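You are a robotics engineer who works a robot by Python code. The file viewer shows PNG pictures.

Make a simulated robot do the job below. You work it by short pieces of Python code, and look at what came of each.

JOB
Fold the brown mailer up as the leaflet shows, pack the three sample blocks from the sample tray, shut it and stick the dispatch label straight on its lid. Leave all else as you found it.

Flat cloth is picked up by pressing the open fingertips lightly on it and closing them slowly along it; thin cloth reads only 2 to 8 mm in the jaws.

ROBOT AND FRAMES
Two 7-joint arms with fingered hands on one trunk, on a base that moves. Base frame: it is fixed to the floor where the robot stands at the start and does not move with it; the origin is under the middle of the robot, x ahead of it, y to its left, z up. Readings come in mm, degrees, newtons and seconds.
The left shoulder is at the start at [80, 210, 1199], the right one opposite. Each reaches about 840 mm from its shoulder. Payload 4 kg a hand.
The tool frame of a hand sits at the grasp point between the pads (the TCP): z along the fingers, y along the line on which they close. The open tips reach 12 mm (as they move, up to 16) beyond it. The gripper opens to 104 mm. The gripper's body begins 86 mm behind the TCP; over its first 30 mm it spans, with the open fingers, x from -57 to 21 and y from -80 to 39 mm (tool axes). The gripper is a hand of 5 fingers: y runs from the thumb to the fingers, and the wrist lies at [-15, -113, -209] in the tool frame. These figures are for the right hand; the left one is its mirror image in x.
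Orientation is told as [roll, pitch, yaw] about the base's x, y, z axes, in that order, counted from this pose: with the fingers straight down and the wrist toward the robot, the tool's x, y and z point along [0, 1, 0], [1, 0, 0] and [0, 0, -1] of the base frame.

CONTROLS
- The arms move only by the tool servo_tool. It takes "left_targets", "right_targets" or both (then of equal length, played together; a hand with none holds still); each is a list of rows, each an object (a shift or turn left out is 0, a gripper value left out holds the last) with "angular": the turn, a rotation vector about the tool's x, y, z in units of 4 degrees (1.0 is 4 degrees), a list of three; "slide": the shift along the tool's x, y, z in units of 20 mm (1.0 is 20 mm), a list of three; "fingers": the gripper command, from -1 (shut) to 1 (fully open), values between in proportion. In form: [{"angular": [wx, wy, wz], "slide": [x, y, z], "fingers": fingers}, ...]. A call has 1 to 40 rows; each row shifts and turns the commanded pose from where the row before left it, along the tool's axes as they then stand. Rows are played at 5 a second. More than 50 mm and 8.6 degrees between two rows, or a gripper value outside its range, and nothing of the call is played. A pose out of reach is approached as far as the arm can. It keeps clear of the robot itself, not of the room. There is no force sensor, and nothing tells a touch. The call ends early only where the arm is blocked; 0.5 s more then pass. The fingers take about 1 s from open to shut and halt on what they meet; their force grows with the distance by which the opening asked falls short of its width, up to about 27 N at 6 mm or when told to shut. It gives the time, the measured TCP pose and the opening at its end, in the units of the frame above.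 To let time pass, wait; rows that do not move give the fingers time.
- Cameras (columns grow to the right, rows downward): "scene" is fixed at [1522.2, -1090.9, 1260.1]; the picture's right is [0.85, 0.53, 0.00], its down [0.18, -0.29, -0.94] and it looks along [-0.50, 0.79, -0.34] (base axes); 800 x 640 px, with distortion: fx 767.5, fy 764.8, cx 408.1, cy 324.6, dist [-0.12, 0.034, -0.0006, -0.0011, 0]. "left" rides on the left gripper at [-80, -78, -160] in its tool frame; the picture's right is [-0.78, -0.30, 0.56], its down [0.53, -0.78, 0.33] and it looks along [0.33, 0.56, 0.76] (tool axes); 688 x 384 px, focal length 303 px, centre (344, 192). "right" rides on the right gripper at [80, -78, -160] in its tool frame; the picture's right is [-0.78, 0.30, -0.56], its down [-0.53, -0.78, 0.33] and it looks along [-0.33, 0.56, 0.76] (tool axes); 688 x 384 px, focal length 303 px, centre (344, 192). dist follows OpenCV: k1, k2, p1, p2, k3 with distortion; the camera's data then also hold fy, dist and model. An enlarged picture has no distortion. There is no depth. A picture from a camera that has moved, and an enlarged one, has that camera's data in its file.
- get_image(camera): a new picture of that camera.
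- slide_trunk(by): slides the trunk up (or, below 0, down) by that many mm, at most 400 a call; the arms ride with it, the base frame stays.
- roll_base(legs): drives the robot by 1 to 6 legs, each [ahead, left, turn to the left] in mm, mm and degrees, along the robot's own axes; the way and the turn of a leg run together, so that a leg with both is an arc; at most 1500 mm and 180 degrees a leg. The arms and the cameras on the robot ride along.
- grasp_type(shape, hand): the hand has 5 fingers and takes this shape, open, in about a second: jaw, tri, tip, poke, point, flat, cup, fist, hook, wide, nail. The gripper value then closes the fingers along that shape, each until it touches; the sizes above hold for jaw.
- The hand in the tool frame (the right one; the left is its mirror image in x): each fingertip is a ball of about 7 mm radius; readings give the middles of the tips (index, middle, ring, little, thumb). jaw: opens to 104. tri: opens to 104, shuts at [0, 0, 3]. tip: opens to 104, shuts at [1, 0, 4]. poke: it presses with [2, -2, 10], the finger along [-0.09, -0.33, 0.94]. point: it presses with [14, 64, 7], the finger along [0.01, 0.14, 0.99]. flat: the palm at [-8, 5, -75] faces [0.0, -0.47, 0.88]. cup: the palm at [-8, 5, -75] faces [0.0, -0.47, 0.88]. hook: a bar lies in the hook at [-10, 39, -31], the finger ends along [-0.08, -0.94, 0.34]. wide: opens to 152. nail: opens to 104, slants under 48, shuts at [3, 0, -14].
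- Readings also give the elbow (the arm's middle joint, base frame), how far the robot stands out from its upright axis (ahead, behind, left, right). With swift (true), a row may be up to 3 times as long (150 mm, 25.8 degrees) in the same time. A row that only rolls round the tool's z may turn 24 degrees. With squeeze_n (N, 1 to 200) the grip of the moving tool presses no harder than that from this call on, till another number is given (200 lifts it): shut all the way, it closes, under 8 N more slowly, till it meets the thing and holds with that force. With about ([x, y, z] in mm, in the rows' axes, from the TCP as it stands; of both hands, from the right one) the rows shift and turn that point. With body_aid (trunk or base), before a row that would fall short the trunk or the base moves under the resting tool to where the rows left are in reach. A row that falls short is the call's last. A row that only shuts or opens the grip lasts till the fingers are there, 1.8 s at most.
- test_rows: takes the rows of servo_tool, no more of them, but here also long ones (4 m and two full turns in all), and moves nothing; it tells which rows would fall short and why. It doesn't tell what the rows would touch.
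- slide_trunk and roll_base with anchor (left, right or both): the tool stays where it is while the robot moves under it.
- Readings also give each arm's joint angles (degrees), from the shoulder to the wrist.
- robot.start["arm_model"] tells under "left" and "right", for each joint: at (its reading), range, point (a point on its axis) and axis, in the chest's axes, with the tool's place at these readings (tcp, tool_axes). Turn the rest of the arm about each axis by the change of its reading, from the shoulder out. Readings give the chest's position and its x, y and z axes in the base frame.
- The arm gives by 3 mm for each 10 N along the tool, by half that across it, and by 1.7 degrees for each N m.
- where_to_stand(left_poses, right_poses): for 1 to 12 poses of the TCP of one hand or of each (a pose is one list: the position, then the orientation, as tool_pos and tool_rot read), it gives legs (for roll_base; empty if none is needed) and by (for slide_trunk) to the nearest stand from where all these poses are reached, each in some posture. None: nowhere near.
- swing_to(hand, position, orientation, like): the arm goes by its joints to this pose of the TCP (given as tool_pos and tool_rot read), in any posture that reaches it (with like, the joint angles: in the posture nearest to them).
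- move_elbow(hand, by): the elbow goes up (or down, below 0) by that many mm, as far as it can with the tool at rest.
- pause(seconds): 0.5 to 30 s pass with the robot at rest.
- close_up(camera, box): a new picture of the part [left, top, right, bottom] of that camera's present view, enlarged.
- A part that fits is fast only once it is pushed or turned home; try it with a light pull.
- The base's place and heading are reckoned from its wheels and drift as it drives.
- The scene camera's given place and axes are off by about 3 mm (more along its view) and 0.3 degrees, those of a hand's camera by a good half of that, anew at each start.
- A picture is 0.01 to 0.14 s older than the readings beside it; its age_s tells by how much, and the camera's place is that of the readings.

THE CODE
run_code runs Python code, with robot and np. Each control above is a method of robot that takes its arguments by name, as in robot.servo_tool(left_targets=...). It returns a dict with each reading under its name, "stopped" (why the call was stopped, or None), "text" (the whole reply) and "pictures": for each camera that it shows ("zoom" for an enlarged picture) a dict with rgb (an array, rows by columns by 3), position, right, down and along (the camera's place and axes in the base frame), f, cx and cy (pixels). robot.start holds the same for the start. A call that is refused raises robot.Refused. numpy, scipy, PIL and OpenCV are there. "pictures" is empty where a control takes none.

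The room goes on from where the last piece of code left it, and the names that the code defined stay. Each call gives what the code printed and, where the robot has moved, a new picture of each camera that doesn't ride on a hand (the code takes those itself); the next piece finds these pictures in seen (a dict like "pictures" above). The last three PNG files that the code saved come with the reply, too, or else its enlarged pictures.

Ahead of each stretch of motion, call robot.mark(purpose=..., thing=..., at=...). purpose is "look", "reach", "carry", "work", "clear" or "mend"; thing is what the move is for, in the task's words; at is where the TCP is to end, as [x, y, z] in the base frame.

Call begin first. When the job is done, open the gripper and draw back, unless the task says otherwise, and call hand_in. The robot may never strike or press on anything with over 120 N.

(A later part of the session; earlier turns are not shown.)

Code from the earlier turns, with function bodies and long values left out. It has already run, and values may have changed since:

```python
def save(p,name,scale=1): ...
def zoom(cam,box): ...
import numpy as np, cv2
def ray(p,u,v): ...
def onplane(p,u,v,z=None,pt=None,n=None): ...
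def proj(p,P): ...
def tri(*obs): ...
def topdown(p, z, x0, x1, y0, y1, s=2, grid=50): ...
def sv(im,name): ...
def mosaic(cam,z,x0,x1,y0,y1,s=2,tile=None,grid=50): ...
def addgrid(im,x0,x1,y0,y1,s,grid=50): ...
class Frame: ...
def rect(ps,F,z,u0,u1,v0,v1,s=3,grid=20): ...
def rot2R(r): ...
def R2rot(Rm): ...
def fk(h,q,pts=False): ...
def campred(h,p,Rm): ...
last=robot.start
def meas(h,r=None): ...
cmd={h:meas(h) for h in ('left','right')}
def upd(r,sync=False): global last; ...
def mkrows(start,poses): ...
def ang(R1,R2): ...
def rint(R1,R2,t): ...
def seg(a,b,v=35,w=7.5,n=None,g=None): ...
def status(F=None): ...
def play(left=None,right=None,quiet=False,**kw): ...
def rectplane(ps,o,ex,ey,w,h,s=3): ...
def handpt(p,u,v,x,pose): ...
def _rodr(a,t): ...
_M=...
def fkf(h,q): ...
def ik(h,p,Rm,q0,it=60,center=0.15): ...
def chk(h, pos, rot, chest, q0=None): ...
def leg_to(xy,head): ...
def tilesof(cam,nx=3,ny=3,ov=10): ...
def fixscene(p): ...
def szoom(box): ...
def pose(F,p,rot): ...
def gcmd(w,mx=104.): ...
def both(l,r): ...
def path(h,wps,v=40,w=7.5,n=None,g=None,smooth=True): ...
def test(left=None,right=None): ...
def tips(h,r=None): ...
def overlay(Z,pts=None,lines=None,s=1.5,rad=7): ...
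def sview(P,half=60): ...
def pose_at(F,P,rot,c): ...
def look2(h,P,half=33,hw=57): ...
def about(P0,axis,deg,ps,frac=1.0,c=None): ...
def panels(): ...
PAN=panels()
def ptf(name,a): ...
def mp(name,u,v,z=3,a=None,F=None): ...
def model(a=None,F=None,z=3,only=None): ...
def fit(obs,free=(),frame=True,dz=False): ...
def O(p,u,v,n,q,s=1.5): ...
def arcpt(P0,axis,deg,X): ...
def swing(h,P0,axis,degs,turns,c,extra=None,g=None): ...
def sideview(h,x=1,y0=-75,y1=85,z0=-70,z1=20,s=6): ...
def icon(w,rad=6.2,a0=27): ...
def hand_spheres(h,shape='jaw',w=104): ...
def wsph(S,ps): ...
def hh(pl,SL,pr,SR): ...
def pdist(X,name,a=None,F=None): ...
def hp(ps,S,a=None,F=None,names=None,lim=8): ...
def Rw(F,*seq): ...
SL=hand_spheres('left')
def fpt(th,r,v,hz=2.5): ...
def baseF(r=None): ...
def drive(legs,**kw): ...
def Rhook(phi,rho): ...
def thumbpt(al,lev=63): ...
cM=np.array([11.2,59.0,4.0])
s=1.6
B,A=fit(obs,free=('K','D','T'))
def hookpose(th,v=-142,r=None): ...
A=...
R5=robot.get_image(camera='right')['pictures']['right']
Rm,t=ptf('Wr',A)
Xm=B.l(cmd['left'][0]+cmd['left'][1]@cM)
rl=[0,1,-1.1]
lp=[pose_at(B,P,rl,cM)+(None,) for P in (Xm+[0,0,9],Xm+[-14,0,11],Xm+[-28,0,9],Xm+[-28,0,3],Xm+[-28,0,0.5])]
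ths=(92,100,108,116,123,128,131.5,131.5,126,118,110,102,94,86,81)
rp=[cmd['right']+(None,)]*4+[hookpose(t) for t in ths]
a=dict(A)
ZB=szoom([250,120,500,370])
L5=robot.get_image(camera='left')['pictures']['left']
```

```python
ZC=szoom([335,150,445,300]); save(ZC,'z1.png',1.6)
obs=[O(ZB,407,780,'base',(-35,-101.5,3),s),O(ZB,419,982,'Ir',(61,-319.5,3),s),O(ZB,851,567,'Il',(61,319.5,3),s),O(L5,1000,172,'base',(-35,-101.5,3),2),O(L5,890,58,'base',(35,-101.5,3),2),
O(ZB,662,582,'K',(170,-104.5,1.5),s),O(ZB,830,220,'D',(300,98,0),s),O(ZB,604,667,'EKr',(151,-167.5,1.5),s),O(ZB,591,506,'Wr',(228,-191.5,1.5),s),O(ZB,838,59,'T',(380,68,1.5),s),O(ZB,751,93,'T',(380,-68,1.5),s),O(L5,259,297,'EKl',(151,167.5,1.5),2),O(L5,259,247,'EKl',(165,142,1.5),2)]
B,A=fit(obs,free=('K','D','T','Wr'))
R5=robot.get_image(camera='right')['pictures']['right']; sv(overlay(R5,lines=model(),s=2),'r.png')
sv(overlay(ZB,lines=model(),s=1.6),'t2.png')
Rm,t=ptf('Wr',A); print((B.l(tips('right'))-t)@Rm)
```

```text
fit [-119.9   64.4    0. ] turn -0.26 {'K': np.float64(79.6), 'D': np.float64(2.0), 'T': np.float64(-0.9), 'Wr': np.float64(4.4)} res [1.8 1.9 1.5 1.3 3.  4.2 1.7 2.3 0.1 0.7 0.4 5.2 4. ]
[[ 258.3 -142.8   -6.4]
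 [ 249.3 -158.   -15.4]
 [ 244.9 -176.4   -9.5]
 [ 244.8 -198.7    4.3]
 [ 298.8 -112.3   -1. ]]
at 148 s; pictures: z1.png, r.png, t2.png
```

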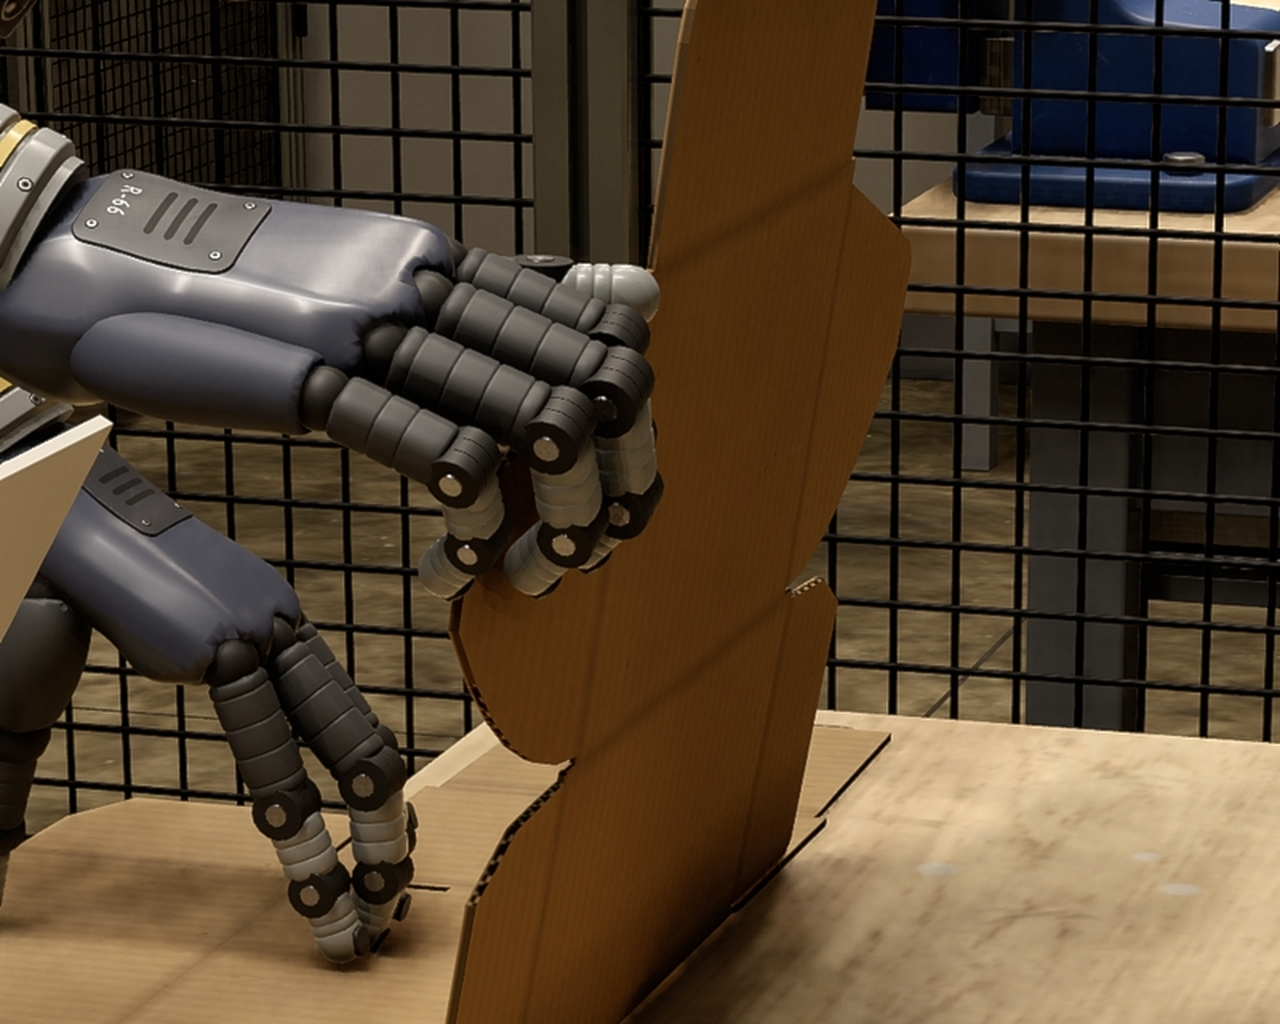

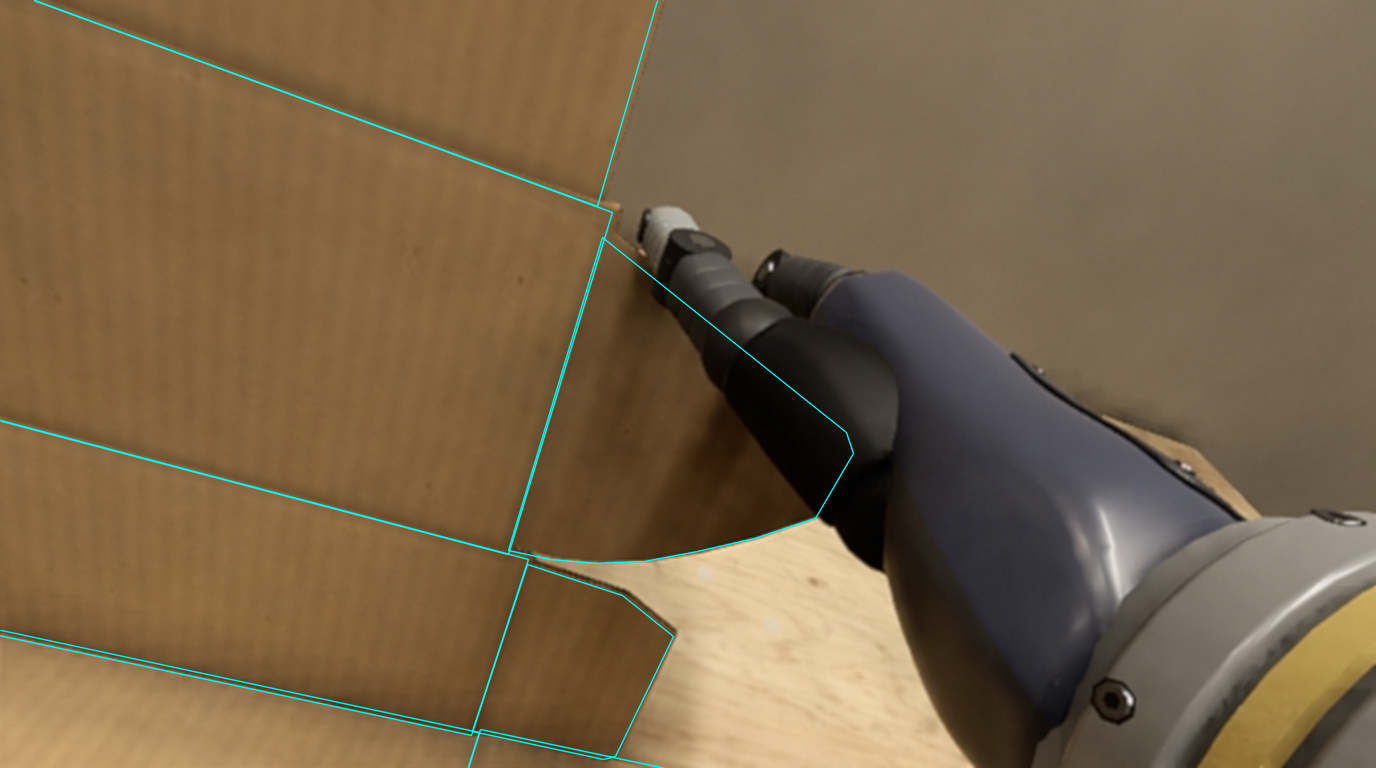

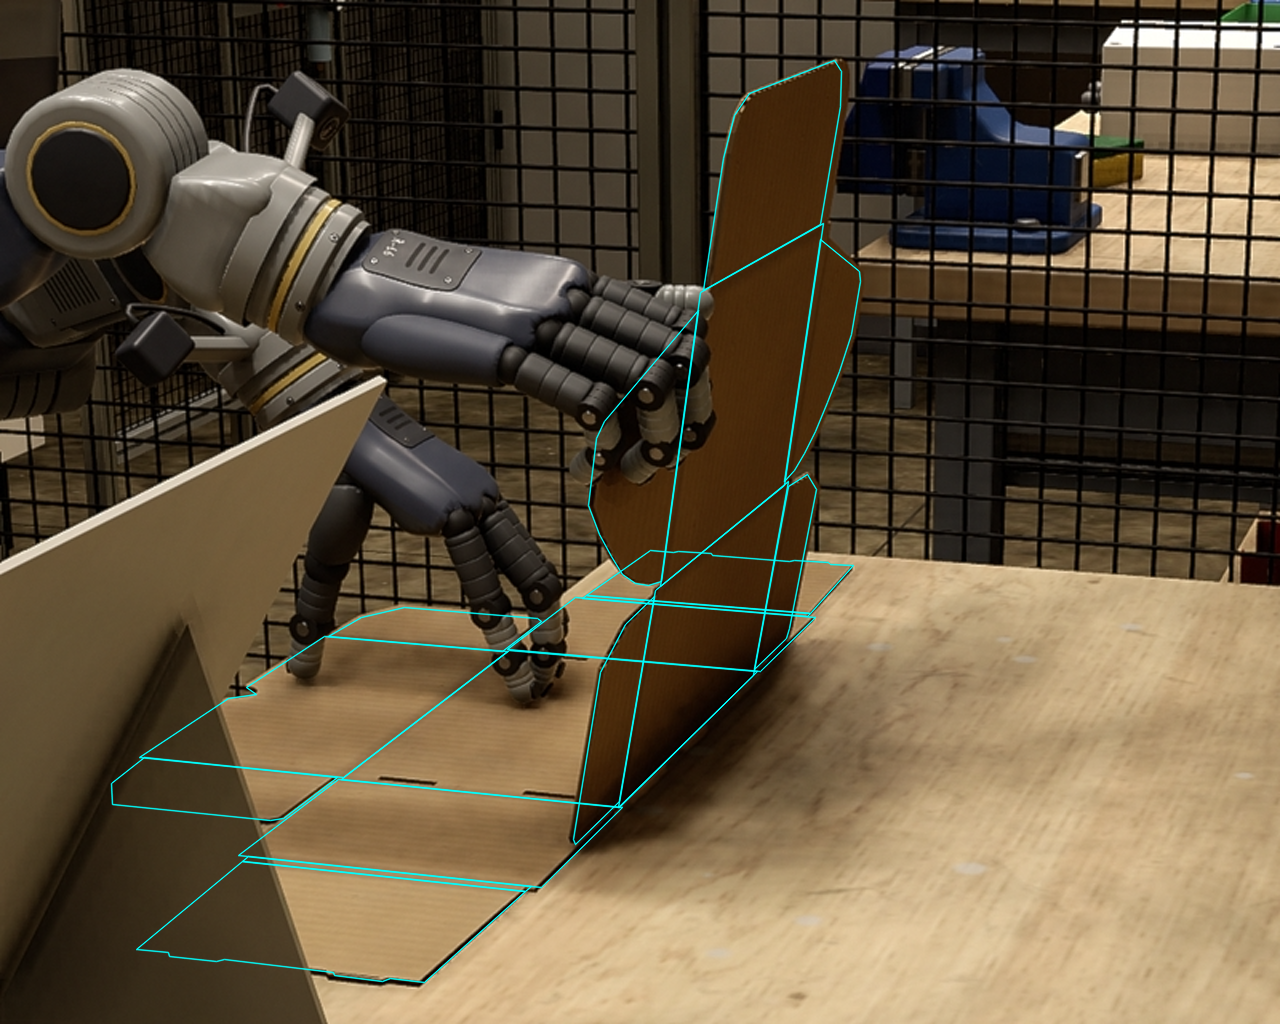

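```python
Rm,t=ptf('D',A); dout=B.R@Rm@np.array([np.cos(np.radians(19)),-np.sin(np.radians(19)),0])
p0,Rh=cmd['right']
rp=[(p0+dout*d,Rh,None) for d in (8,22,40)]
robot.mark(purpose='clear',thing='brown mailer back wall',at=[float(x) for x in rp[-1][0]])
r=play(right=rp)
ZB=szoom([250,120,500,370]); sv(overlay(ZB,lines=model(),s=1.6),'t2.png')
```

```text
left tcp [-83.9  25.7  16.1] err [1.4 0.5 3.6] aerr 1.4 w 98.7 jaw q [-21.  -0. -19. 106. -24. -76.  40.] elb [-415.  220.  127.]
right tcp [  83.6 -154.2  198.3] err [-2.7  0.   0.9] aerr 0.5 w 40.1 hook q [ 24.  18. -26. 111.  13. -64.  19.] elb [-333. -251.  135.]
at 149 s; pictures: scene, t2.png
```

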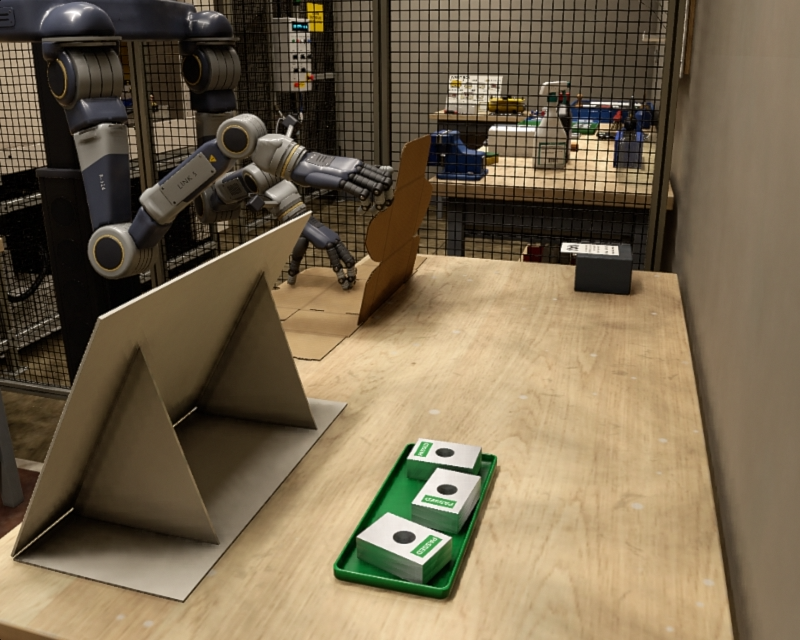

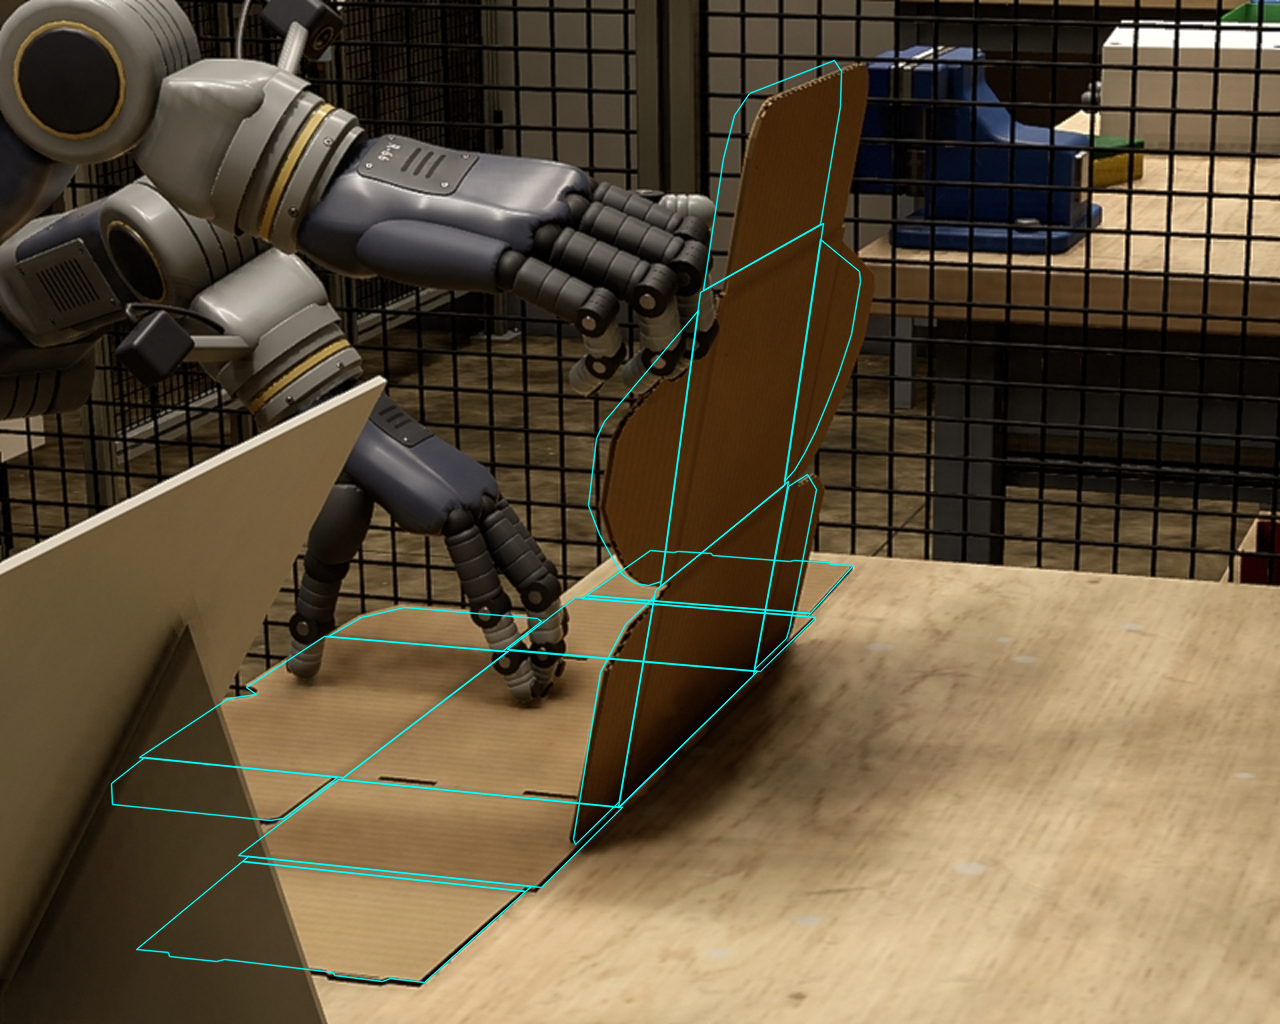

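```python
_,A=fit([O(ZB,668,584,'K',(170,-104.5,1.5),s),O(ZB,606,508,'Wr',(228,-191.5,1.5),s),O(ZB,857,62,'T',(380,68,1.5),s),O(ZB,772,97,'T',(380,-68,1.5),s),O(ZB,609,669,'EKr',(151,-167.5,1.5),s)],free=('K','D','Wr'),frame=False)
A['T']=0
RLh=Rw(B,('y',0.5),('z',-90),('y',3))
lp=path('left',[(cmd['left'][0]+[0,0,16],cmd['left'][1]),(B.w([-32,42,36]),Rw(B,('z',-60))),(B.w([0,42,24]),RLh)],n=14)
cTt=np.array([0,-30,2.5]); rotF=[0,-45,30]
rp=path('right',[pose(B,[-20,-200,180],[0,-35,5]),pose_at(B,[-190,-90,50],rotF,cTt)],n=14)
SH=hand_spheres('right','jaw',90)
print([round(hh(a,SL,b,SH)[0]) for a,b in zip(lp,rp)])
for a,b in zip(lp,rp): print(hp(a,SL,lim=5,names=['K','D','EKl','Wl']),hp(b,SH,lim=10))
test(lp,rp)
```

```text
fit [-119.9   64.4    0. ] turn -0.26 {'K': np.float64(77.9), 'D': np.float64(2.0), 'Wr': np.float64(3.5)} res [4.1 0.5 1.1 0.6 2.1]
[117, 103, 97, 99, 109, 120, 136, 143, 128, 118, 113, 114, 121, 132]
{} {'Wr': (8.9, [6, 52, 3])}
{} {'Wr': (9.4, [-11, 52, 4])}
{} {}
{} {}
{} {}
{} {}
{} {}
{} {}
{} {}
{} {}
{} {}
{} {}
{} {}
{} {}
TEST every row is in reach
left fingertips at the last pose, as now bent (base frame): [[670.0, 38.0, 819.0], [687.0, 42.0, 817.0], [704.0, 46.0, 820.0], [718.0, 53.0, 839.0], [643.0, 153.0, 821.0]]
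right fingertips at the last pose, as now bent (base frame): [[530.0, -57.0, 903.0], [548.0, -64.0, 902.0], [555.0, -83.0, 902.0], [557.0, -107.0, 905.0], [494.0, -33.0, 931.0]]
at 149 s; pictures: scene
```

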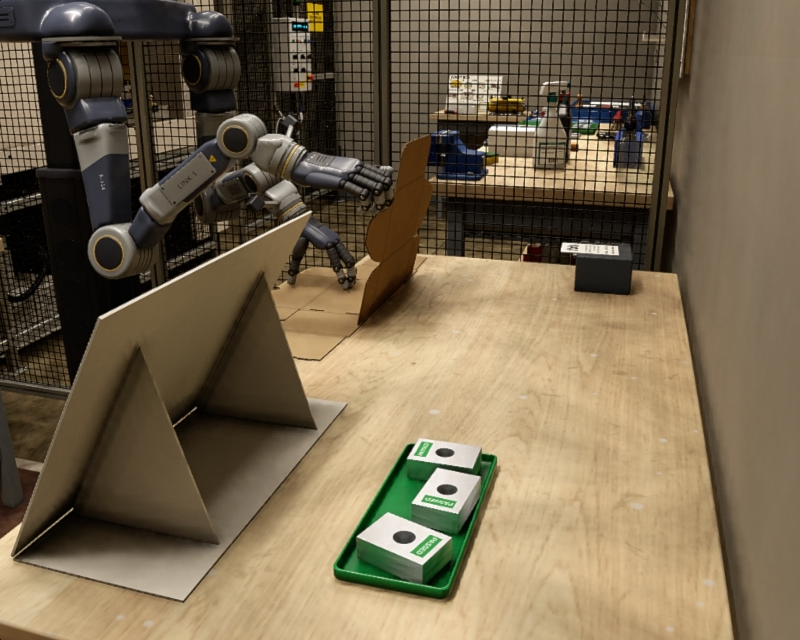

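```python
rp=path('right',[(cmd['right'][0]+B.R@np.array([-25,-12,3]),cmd['right'][1]),pose(B,[-30,-200,175],[0,-35,5]),pose_at(B,[-192,-88,48],rotF,cTt)],n=14)
lp+=[(B.w([2,42,z]),RLh,None) for z in (16,11.5)]
robot.mark(purpose='reach',thing='brown mailer front wall',at=[float(x) for x in rp[-1][0]])
r=play(lp,rp,quiet=True)
r=upd(robot.grasp_type(shape='tip',hand='right')); print(r['right_fingertips'],r['right_grip_width']); status(); print(B.l(tips('left')))
L5=robot.get_image(camera='left')['pictures']['left']; sv(overlay(L5,lines=model(),s=2),'l.png')
R5=robot.get_image(camera='right')['pictures']['right']; sv(overlay(R5,lines=model(),s=2),'r.png')
```

```text
[[0.0, 55.4, 3.1], [-8.6, -3.1, -42.8], [-25.1, -6.2, -52.7], [-37.5, -8.5, -58.5], [5.7, -56.0, 2.7]] 92.4
left tcp [ 2.5 42.6 15.1] err [0.5 0.6 3.6] aerr 1.6 w 98.5 jaw q [ -2.  31.  -8.  67.  42. -93. -77.] elb [-262.  207.  161.]
right tcp [-174.4  -78.8   67.9] err [ 0.8 -0.6 -3.1] aerr 1.1 w 92.4 tip q [  10.  -50.   -2.  114.  110.  -40. -124.] elb [-639. -166.  251.]
[[ -4.6 -15.3  14. ]
 [ 13.3 -16.9  11.2]
 [ 30.4 -17.7  15. ]
 [ 45.  -14.5  33.6]
 [  3.1 103.3  13.6]]
at 156 s; pictures: scene, l.png, r.png
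```

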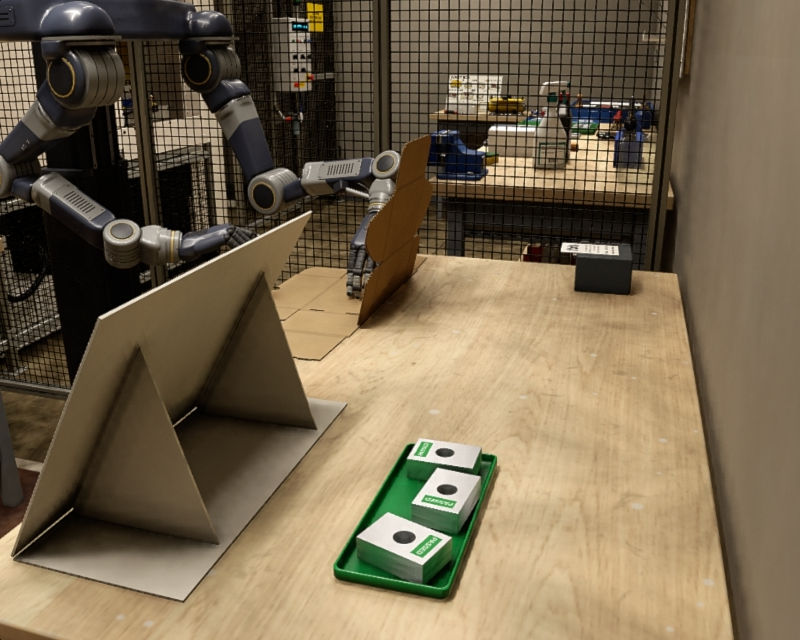

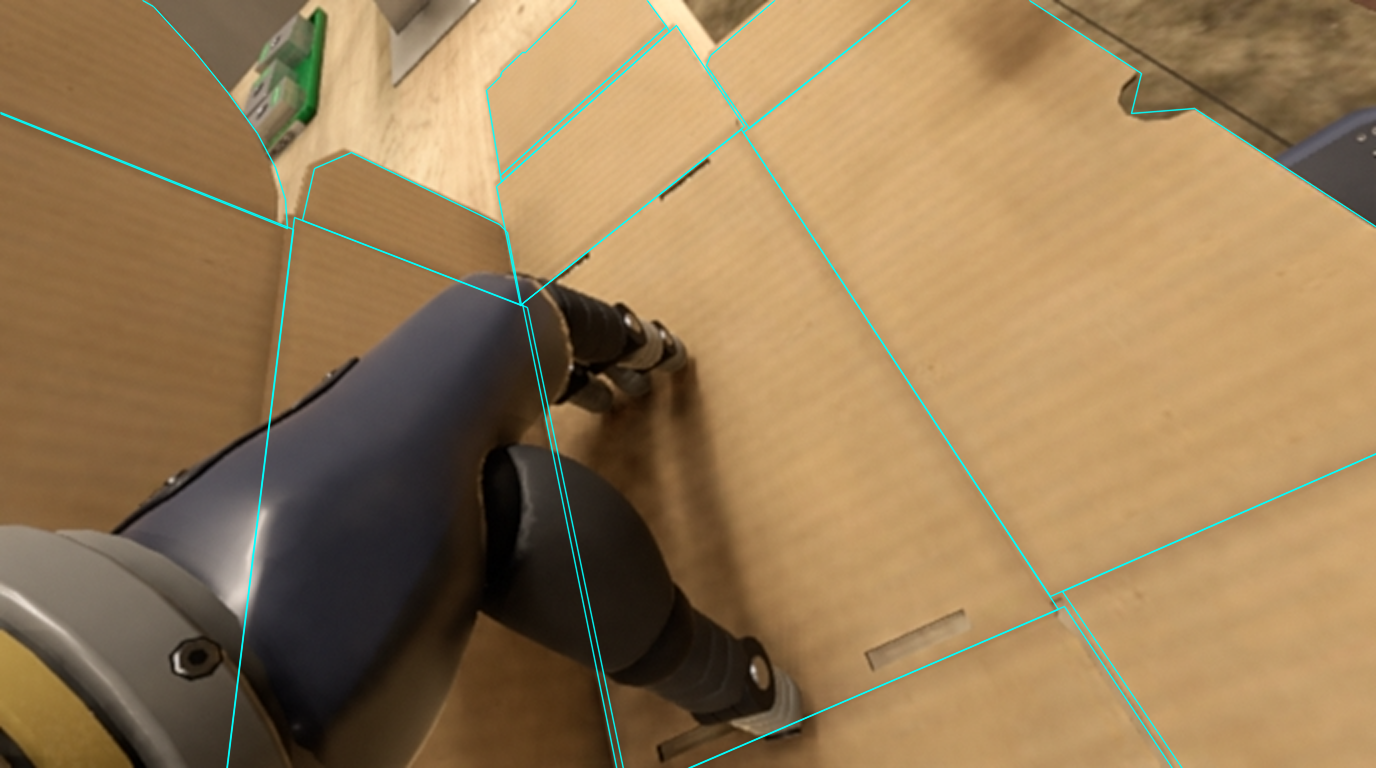

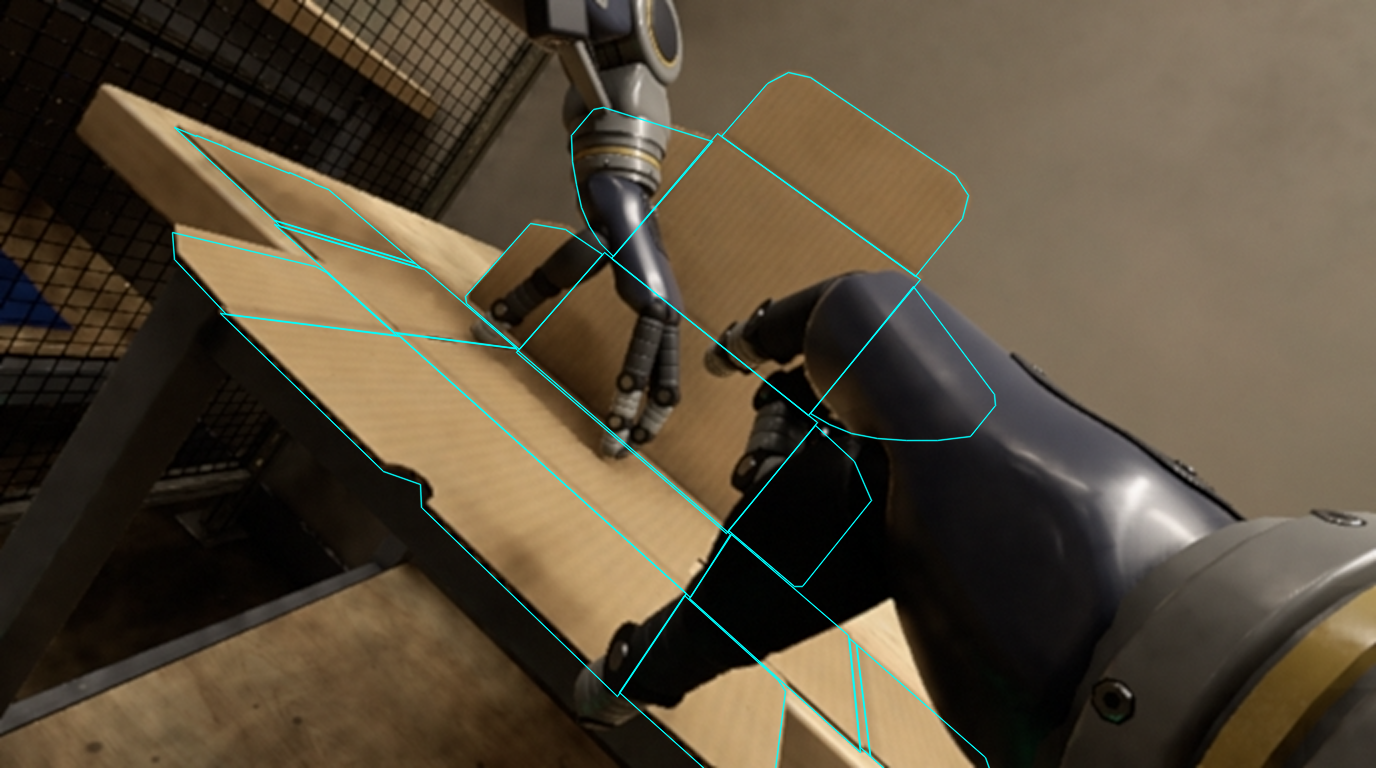

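```python
import inspect
for n in PAN: print(n,PAN[n])
print(A); print(last['text'])
Z=sview(B.w([0,0,60]),330); sv(overlay(Z,lines=model(),s=1.2),'a.png')
```

```text
base (None, None, None, [(-67, -107.5), (-67, 107.5), (67, 107.5), (67, -107.5)])
F ('base', (-67, 0), (0, 1, 0), [(-67, -104.5), (-67, 104.5), (-170, 104.5), (-170, 10), (-160, 0), (-170, -10), (-170, -104.5)])
K ('base', (67, 0), (0, -1, 0), [(67, -104.5), (67, 104.5), (170, 104.5), (170, -104.5)])
D ('K', (170, 0), (0, -1, 0), [(170, -97), (170, 97), (300, 97), (300, -97)])
T ('D', (300, 0), (0, -1, 0), [(300, -92.5), (300, 92.5), (356, 92.5), (373, 85), (380, 68), (380, -68), (373, -85), (356, -92.5)])
EFl ('F', (0, 104.5), (1, 0, 0), [(-70, 104.5), (-70, 163), (-74, 167.5), (-151, 167.5), (-165, 142), (-167.5, 104.5)])
EKl ('K', (0, 104.5), (1, 0, 0), [(70, 104.5), (70, 163), (74, 167.5), (151, 167.5), (165, 142), (167.5, 104.5)])
Wl ('D', (0, 96.5), (1, 0, 0), [(172, 96.5), (174, 112), (179, 128), (187, 144), (199, 160), (212, 176), (228, 191.5), (256, 191.5), (262, 186), (292.5, 96.5)])
Sl ('base', (0, 107.5), (1, 0, 0), [(-68.5, 107.5), (-68.5, 211.5), (68.5, 211.5), (68.5, 107.5)])
Pl ('Sl', (0, 211.5), (1, 0, 0), [(-64, 211.5), (-64, 217.5), (64, 217.5), (64, 211.5)])
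Il ('Pl', (0, 217.5), (1, 0, 0), [(-64, 217.5), (-61, 319.5), (-47, 319.5), (-45, 322.5), (-25, 322.5), (-23, 319.5), (23, 319.5), (25, 322.5), (45, 322.5), (47, 319.5), (61, 319.5), (64, 217.5)])
EFr ('F', (0, -104.5), (-1, 0, 0), [(-70, -104.5), (-70, -163), (-74, -167.5), (-151, -167.5), (-165, -142), (-167.5, -104.5)])
EKr ('K', (0, -104.5), (-1, 0, 0), [(70, -104.5), (70, -163), (74, -167.5), (151, -167.5), (165, -142), (167.5, -104.5)])
Wr ('D', (0, -96.5), (-1, 0, 0), [(172, -96.5), (174, -112), (179, -128), (187, -144), (199, -160), (212, -176), (228, -191.5), (256, -191.5), (262, -186), (292.5, -96.5)])
Sr ('base', (0, -107.5), (-1, 0, 0), [(-68.5, -107.5), (-68.5, -211.5), (68.5, -211.5), (68.5, -107.5)])
Pr ('Sr', (0, -211.5), (-1, 0, 0), [(-64, -211.5), (-64, -217.5), (64, -217.5), (64, -211.5)])
Ir ('Pr', (0, -217.5), (-1, 0, 0), [(-64, -217.5), (-61, -319.5), (-47, -319.5), (-45, -322.5), (-25, -322.5), (-23, -319.5), (23, -319.5), (25, -322.5), (45, -322.5), (47, -319.5), (61, -319.5), (64, -217.5)])
{'F': 0, 'K': np.float64(77.89665056521527), 'D': np.float64(1.998698552339276), 'T': 0, 'EFl': 0.0, 'EKl': 0.0, 'Wl': 0.0, 'Sl': 0.0, 'Pl': 0.0, 'Il': 0.0, 'EFr': 0.0, 'EKr': 0.0, 'Wr': np.float64(3.4505964132335505), 'Sr': 0.0, 'Pr': 0.0, 'Ir': 0.0}
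time: 154.3
left_tool_pos: [661.5, 96.8, 813.1]
left_tool_rot: [-2.4, -0.9, -73.9]
left_grip_width: 98.5
left_shape: jaw
left_fingertips: [[-6.4, 57.9, 2.3], [11.7, 59.3, 4.3], [28.6, 60.0, -0.2], [42.4, 56.9, -19.4], [0.0, -60.8, 0.5]]
left_joint angles: [-1.8, 31.3, -8.4, 67.2, 42.2, -92.9, -76.6]
left_elbow: [361.4, 178.0, 958.6]
right_tool_pos: [527.0, -70.3, 865.9]
right_tool_rot: [-1.1, -45.7, 47.3]
right_grip_width: 92.4
right_shape: tip
right_fingertips: [[0.0, 55.4, 3.1], [-8.6, -3.1, -42.8], [-25.1, -6.2, -52.7], [-37.5, -8.5, -58.5], [5.7, -56.0, 2.7]]
right_joint angles: [10.5, -50.5, -2.5, 113.5, 109.8, -40.5, -124.3]
right_elbow: [106.7, -287.5, 1048.8]
trunk travel left (down, up): [-599.0, 241.0]
robot x, y, heading: [211.8, -83.5, 16.9]
stands out: [552.0, 270.0, 277.0, 285.0]
chest position: [212.2, -83.7, 1223.7]
chest axes: [[0.9567, 0.291, 0.0002], [-0.291, 0.9567, -0.0005], [-0.0003, 0.0004, 1.0]]
at 158 s; pictures: a.png
```

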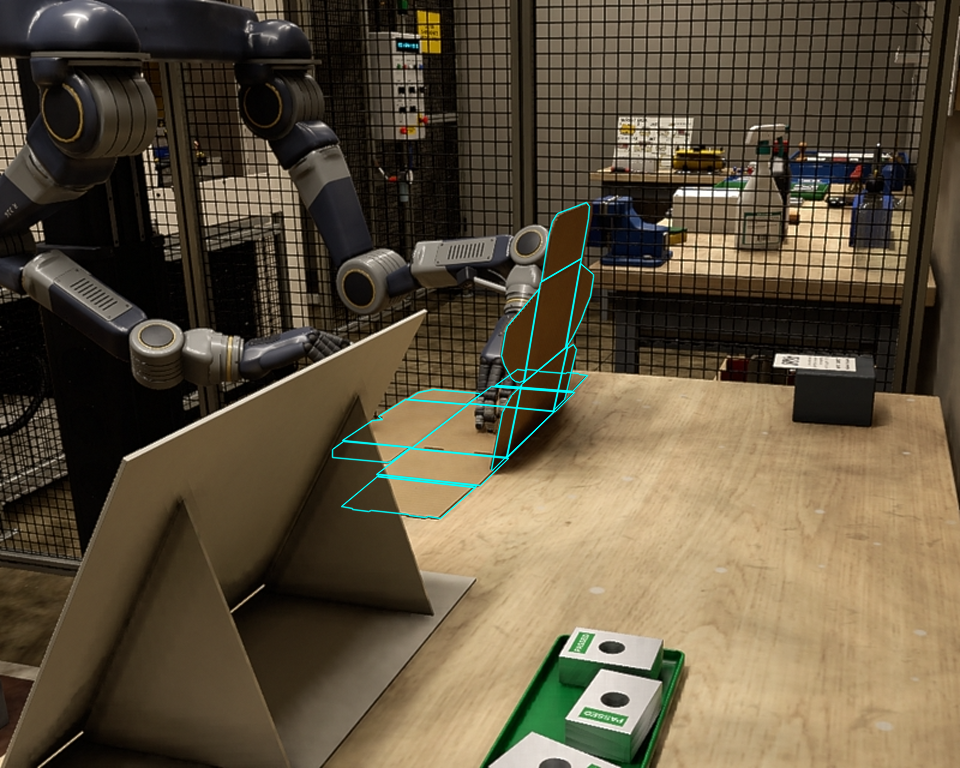

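```python
Stip44=hand_spheres('right','tip',44)
cTt=np.array([2.5,-30,2.5])
def fpose(a,r=90,off=0.,v=-60):
    # thumb centre beneath the front wall at angle a, r from the hinge
    aa=np.radians(a); d=1.5+8.3+off
    P=[-67-r*np.cos(aa)-d*np.sin(aa), v, 1.5+r*np.sin(aa)-d*np.cos(aa)]
    pit=np.interp(a,[0,15,105],[-45,-45,5]); yaw=np.interp(a,[0,105],[30,22])
    return pose_at(B,P,[0,pit,yaw],cTt)
for a in [0,10,25,45,65,85,105]:
    r_=np.interp(a,[0,30,105],[89,88,84]); ps=fpose(a,r_); aa=dict(A); aa['F']=a
    print(a,B.l(ps[0]).round(),hp(ps,Stip44,aa),'L',hp(cmd['left'],SL,aa,names=['F','EFl','EFr'],lim=25),'hh %.0f'%hh(cmd['left'],SL,ps,Stip44)[0])
p1=pose_at(B,[-192,-72,-14],[0,-45,30],cTt); p2=pose_at(B,[-172,-65,-23],[0,-45,30],cTt); p3=pose_at(B,[-156,-60,-21],[0,-45,30],cTt)
for ps in (p1,p2,p3): print(hp(ps,Stip44))
rows=path('right',[p1,p2,p3],v=18,g=gcmd(44))
arc=[fpose(a,np.interp(a,[0,30,105],[89,88,84]))+(None,) for a in np.arange(0,105.1,7.5)]
test(right=rows+arc)
```

```text
0 [-138.  -52.   15.] {'F': (-9.7, [1, -35, -15])} L {} hh 104
10 [-138.  -53.   30.] {'F': (-7.8, [1, -35, -15])} L {} hh 104
25 [-131.  -52.   51.] {'F': (-5.3, [1, -35, -15])} L {} hh 97
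45 [-112.  -51.   73.] {'F': (-2.9, [1, -35, -15])} L {} hh 78
65 [-86. -50.  87.] {'F': (-1.0, [0, -30, 2])} L {} hh 55
85 [-56. -50.  91.] {'F': (-1.0, [0, -30, 2])} L {} hh 32
105 [-26. -51.  85.] {'F': (-0.9, [0, -30, 2])} L {'F': (22.6, [-6, 27, -85])} hh 18
{}
{}
{'F': (2.0, [2, -38, -33])}
TEST right hand would fall short: row 16, 17, 18, 19, 20, 21 (row 16: joint 1, 5 at its end (1 is at the shoulder); short by 11.0 mm and 4.0 degrees; another posture of the arm reaches the last pose; with body_aid the robot looks for a place from which the rows are in reach)
right fingertips at the last pose, as now bent (base frame): [[706.0, 35.0, 875.0], [667.0, -7.0, 929.0], [674.0, -22.0, 938.0], [681.0, -31.0, 945.0], [615.0, -38.0, 885.0]]
at 160 s; pictures: scene
```

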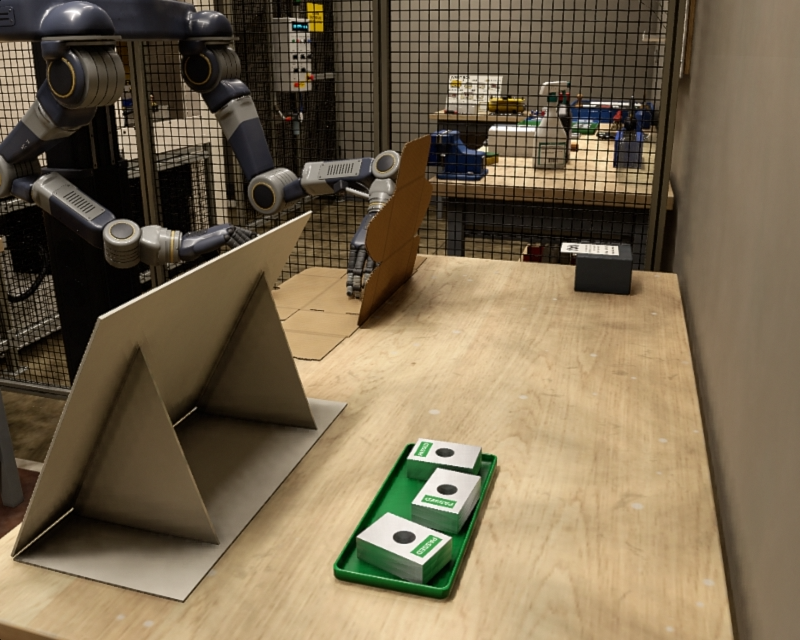

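```python
print(_M['right']['rng'].T, _M['left']['rng'].T)
def mkarc(pend,yend,y0=30,v=-60,aend=105):
    out=[]
    for a in np.arange(0,aend+.1,7.5):
        r=np.interp(a,[0,30,105],[91,88,84]); aa=np.radians(a); d=1.5+8.3
        P=[-67-r*np.cos(aa)-d*np.sin(aa), v, 1.5+r*np.sin(aa)-d*np.cos(aa)]
        out.append(pose_at(B,P,[0,np.interp(a,[0,30,105],[-45,-45,pend]),np.interp(a,[0,105],[y0,yend])],cTt)+(None,))
    return out
for pend,yend in [(-15,30),(-10,40),(-20,22),(0,45),(-25,30)]:
    arc=mkarc(pend,yend); aa=dict(A); aa['F']=105
    print(pend,yend,hp(arc[-1][:2],Stip44,aa),'hh %.0f'%hh(cmd['left'],SL,arc[-1][:2],Stip44)[0]); test(right=rows+arc)
```

```text
[[-107.  -66. -147.    2. -164. -115. -172.]
 [ 107.  124.  147.  147.  164.  115.  172.]] [[-107.  -66. -147.    2. -164. -115. -172.]
 [ 107.  124.  147.  147.  164.  115.  172.]]
-15 30 {'F': (-1.2, [0, -30, 2])} hh 23
TEST every row is in reach
right fingertips at the last pose, as now bent (base frame): [[696.0, 42.0, 906.0], [653.0, -16.0, 937.0], [660.0, -31.0, 944.0], [667.0, -42.0, 950.0], [618.0, -40.0, 875.0]]
-10 40 {'F': (-1.6, [0, -30, 2])} hh 14
TEST every row is in reach
right fingertips at the last pose, as now bent (base frame): [[685.0, 53.0, 898.0], [655.0, -9.0, 935.0], [665.0, -22.0, 943.0], [674.0, -31.0, 950.0], [622.0, -43.0, 877.0]]
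-20 22 {'F': (-0.9, [0, -30, 2])} hh 32
TEST every row is in reach
right fingertips at the last pose, as now bent (base frame): [[702.0, 32.0, 913.0], [649.0, -21.0, 938.0], [654.0, -38.0, 944.0], [659.0, -49.0, 950.0], [616.0, -37.0, 872.0]]
0 45 {'F': (-1.7, [0, -30, 2])} hh 6
TEST every row is in reach
right fingertips at the last pose, as now bent (base frame): [[680.0, 58.0, 883.0], [658.0, 0.0, 932.0], [670.0, -11.0, 940.0], [680.0, -17.0, 947.0], [624.0, -45.0, 882.0]]
-25 30 {'F': (-1.2, [0, -30, 2])} hh 28
TEST every row is in reach
right fingertips at the last pose, as now bent (base frame): [[692.0, 38.0, 920.0], [646.0, -23.0, 938.0], [653.0, -39.0, 944.0], [659.0, -50.0, 950.0], [620.0, -39.0, 870.0]]
at 163 s; pictures: scene
```

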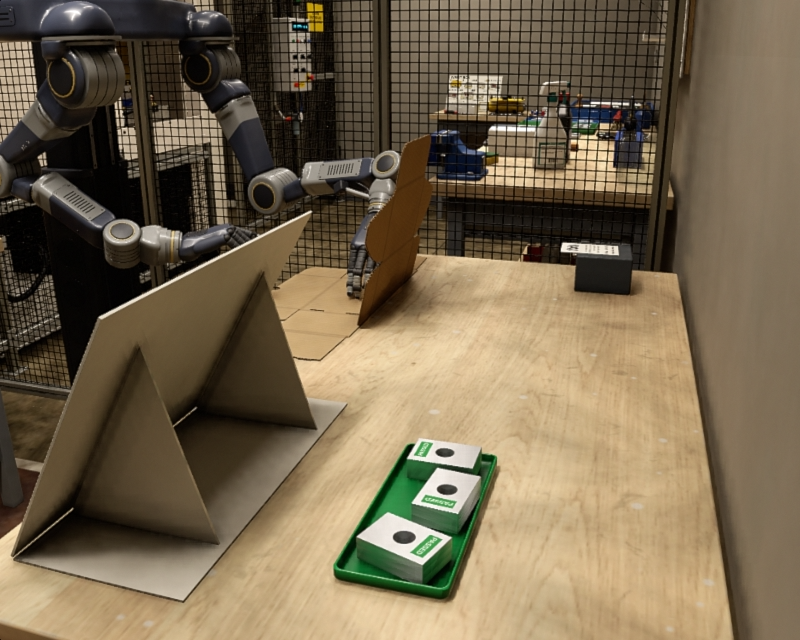

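```python
robot.mark(purpose='reach',thing='front wall of the mailer',at=p3[0].tolist())
play(right=rows)
print(B.l(tips('right')))
Z=robot.get_image(camera='right')['pictures']['right']; sv(overlay(Z,tips('right'),model(),1.6),'a.png')
Zl=robot.get_image(camera='left')['pictures']['left']; sv(overlay(Zl,tips('left'),model(),1.6),'b.png')
```

```text
left tcp [ 2.5 42.5 15. ] err [0.5 0.5 3.5] aerr 1.6 w 98.4 jaw q [ -2.  31.  -8.  67.  42. -93. -76.] elb [-262.  207.  162.]
right tcp [-138.1  -52.2    0.1] err [-0.2  0.2 -1.9] aerr 0.9 w 44.0 tip q [  16.  -39.  -10.   97.  112.  -40. -132.] elb [-594. -156.  204.]
[[-118.1  -40.    18.1]
 [-164.4  -77.5   30.8]
 [-164.7  -95.5   34.2]
 [-164.1 -107.7   38.4]
 [-153.8  -61.5  -23.9]]
at 165 s; pictures: scene, a.png, b.png
```

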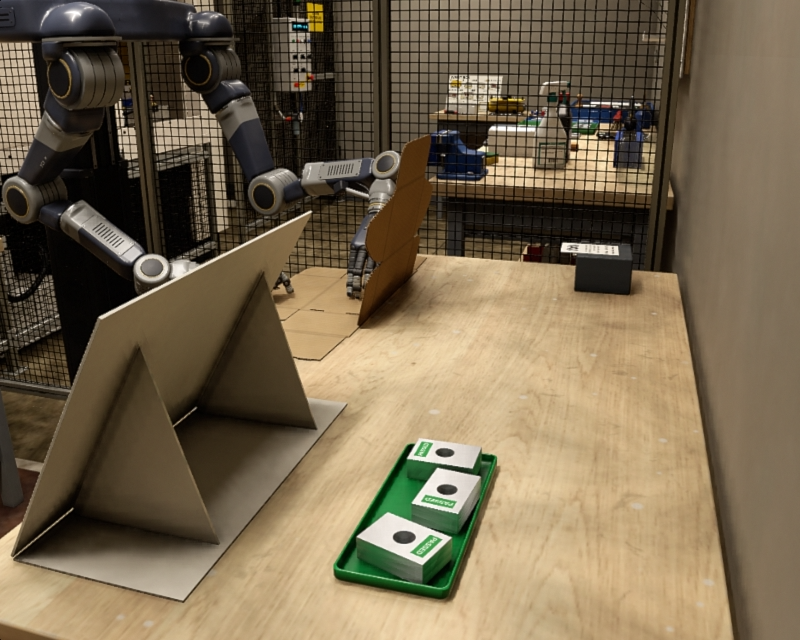

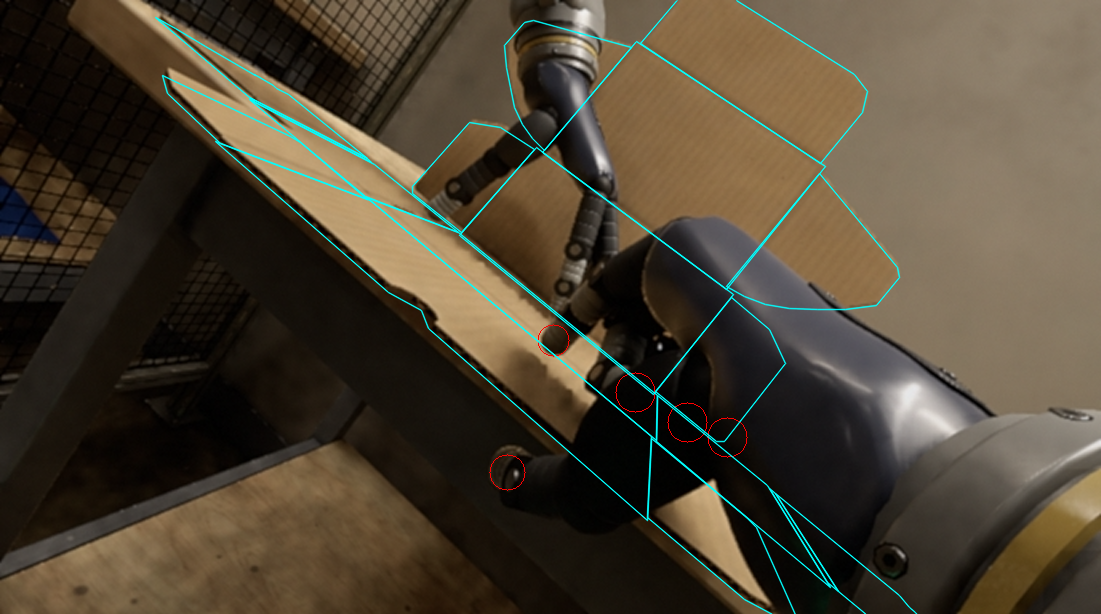

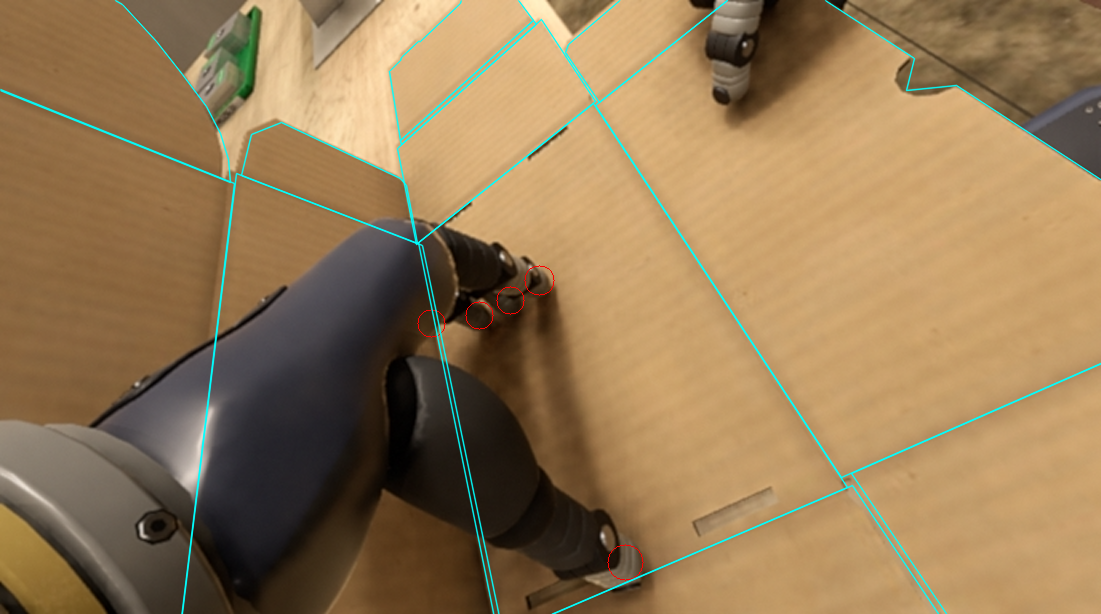

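```python
arc=mkarc(-18,24)
robot.mark(purpose='work',thing='front wall of the mailer: fold up',at=arc[-1][0].tolist())
play(right=arc)
print(B.l(tips('right')))
aa=dict(A); aa['F']=105
Zl=robot.get_image(camera='left')['pictures']['left']; sv(overlay(Zl,tips('right'),model(aa),1.6),'b.png')
Z=sview(B.w([0,0,60]),130); sv(overlay(Z,lines=model(aa),s=1.2),'a.png')
```

```text
left tcp [ 5.3 42.  15.1] err [3.3 0.  3.6] aerr 1.5 w 98.8 jaw q [ -2.  31.  -8.  67.  42. -93. -76.] elb [-262.  207.  161.]
right tcp [-29.7 -50.2  95.5] err [-1.3  0.8 -1.3] aerr 0.7 w 43.7 tip q [ 42.  -8. -56. 116.   4. -57. -14.] elb [-451. -188.  130.]
[[ -3.2 -38.1 100.8]
 [-42.2 -65.5 138.9]
 [-42.1 -82.3 146. ]
 [-40.5 -93.5 152.3]
 [-53.2 -59.3  84.1]]
at 169 s; pictures: scene, b.png, a.png
```

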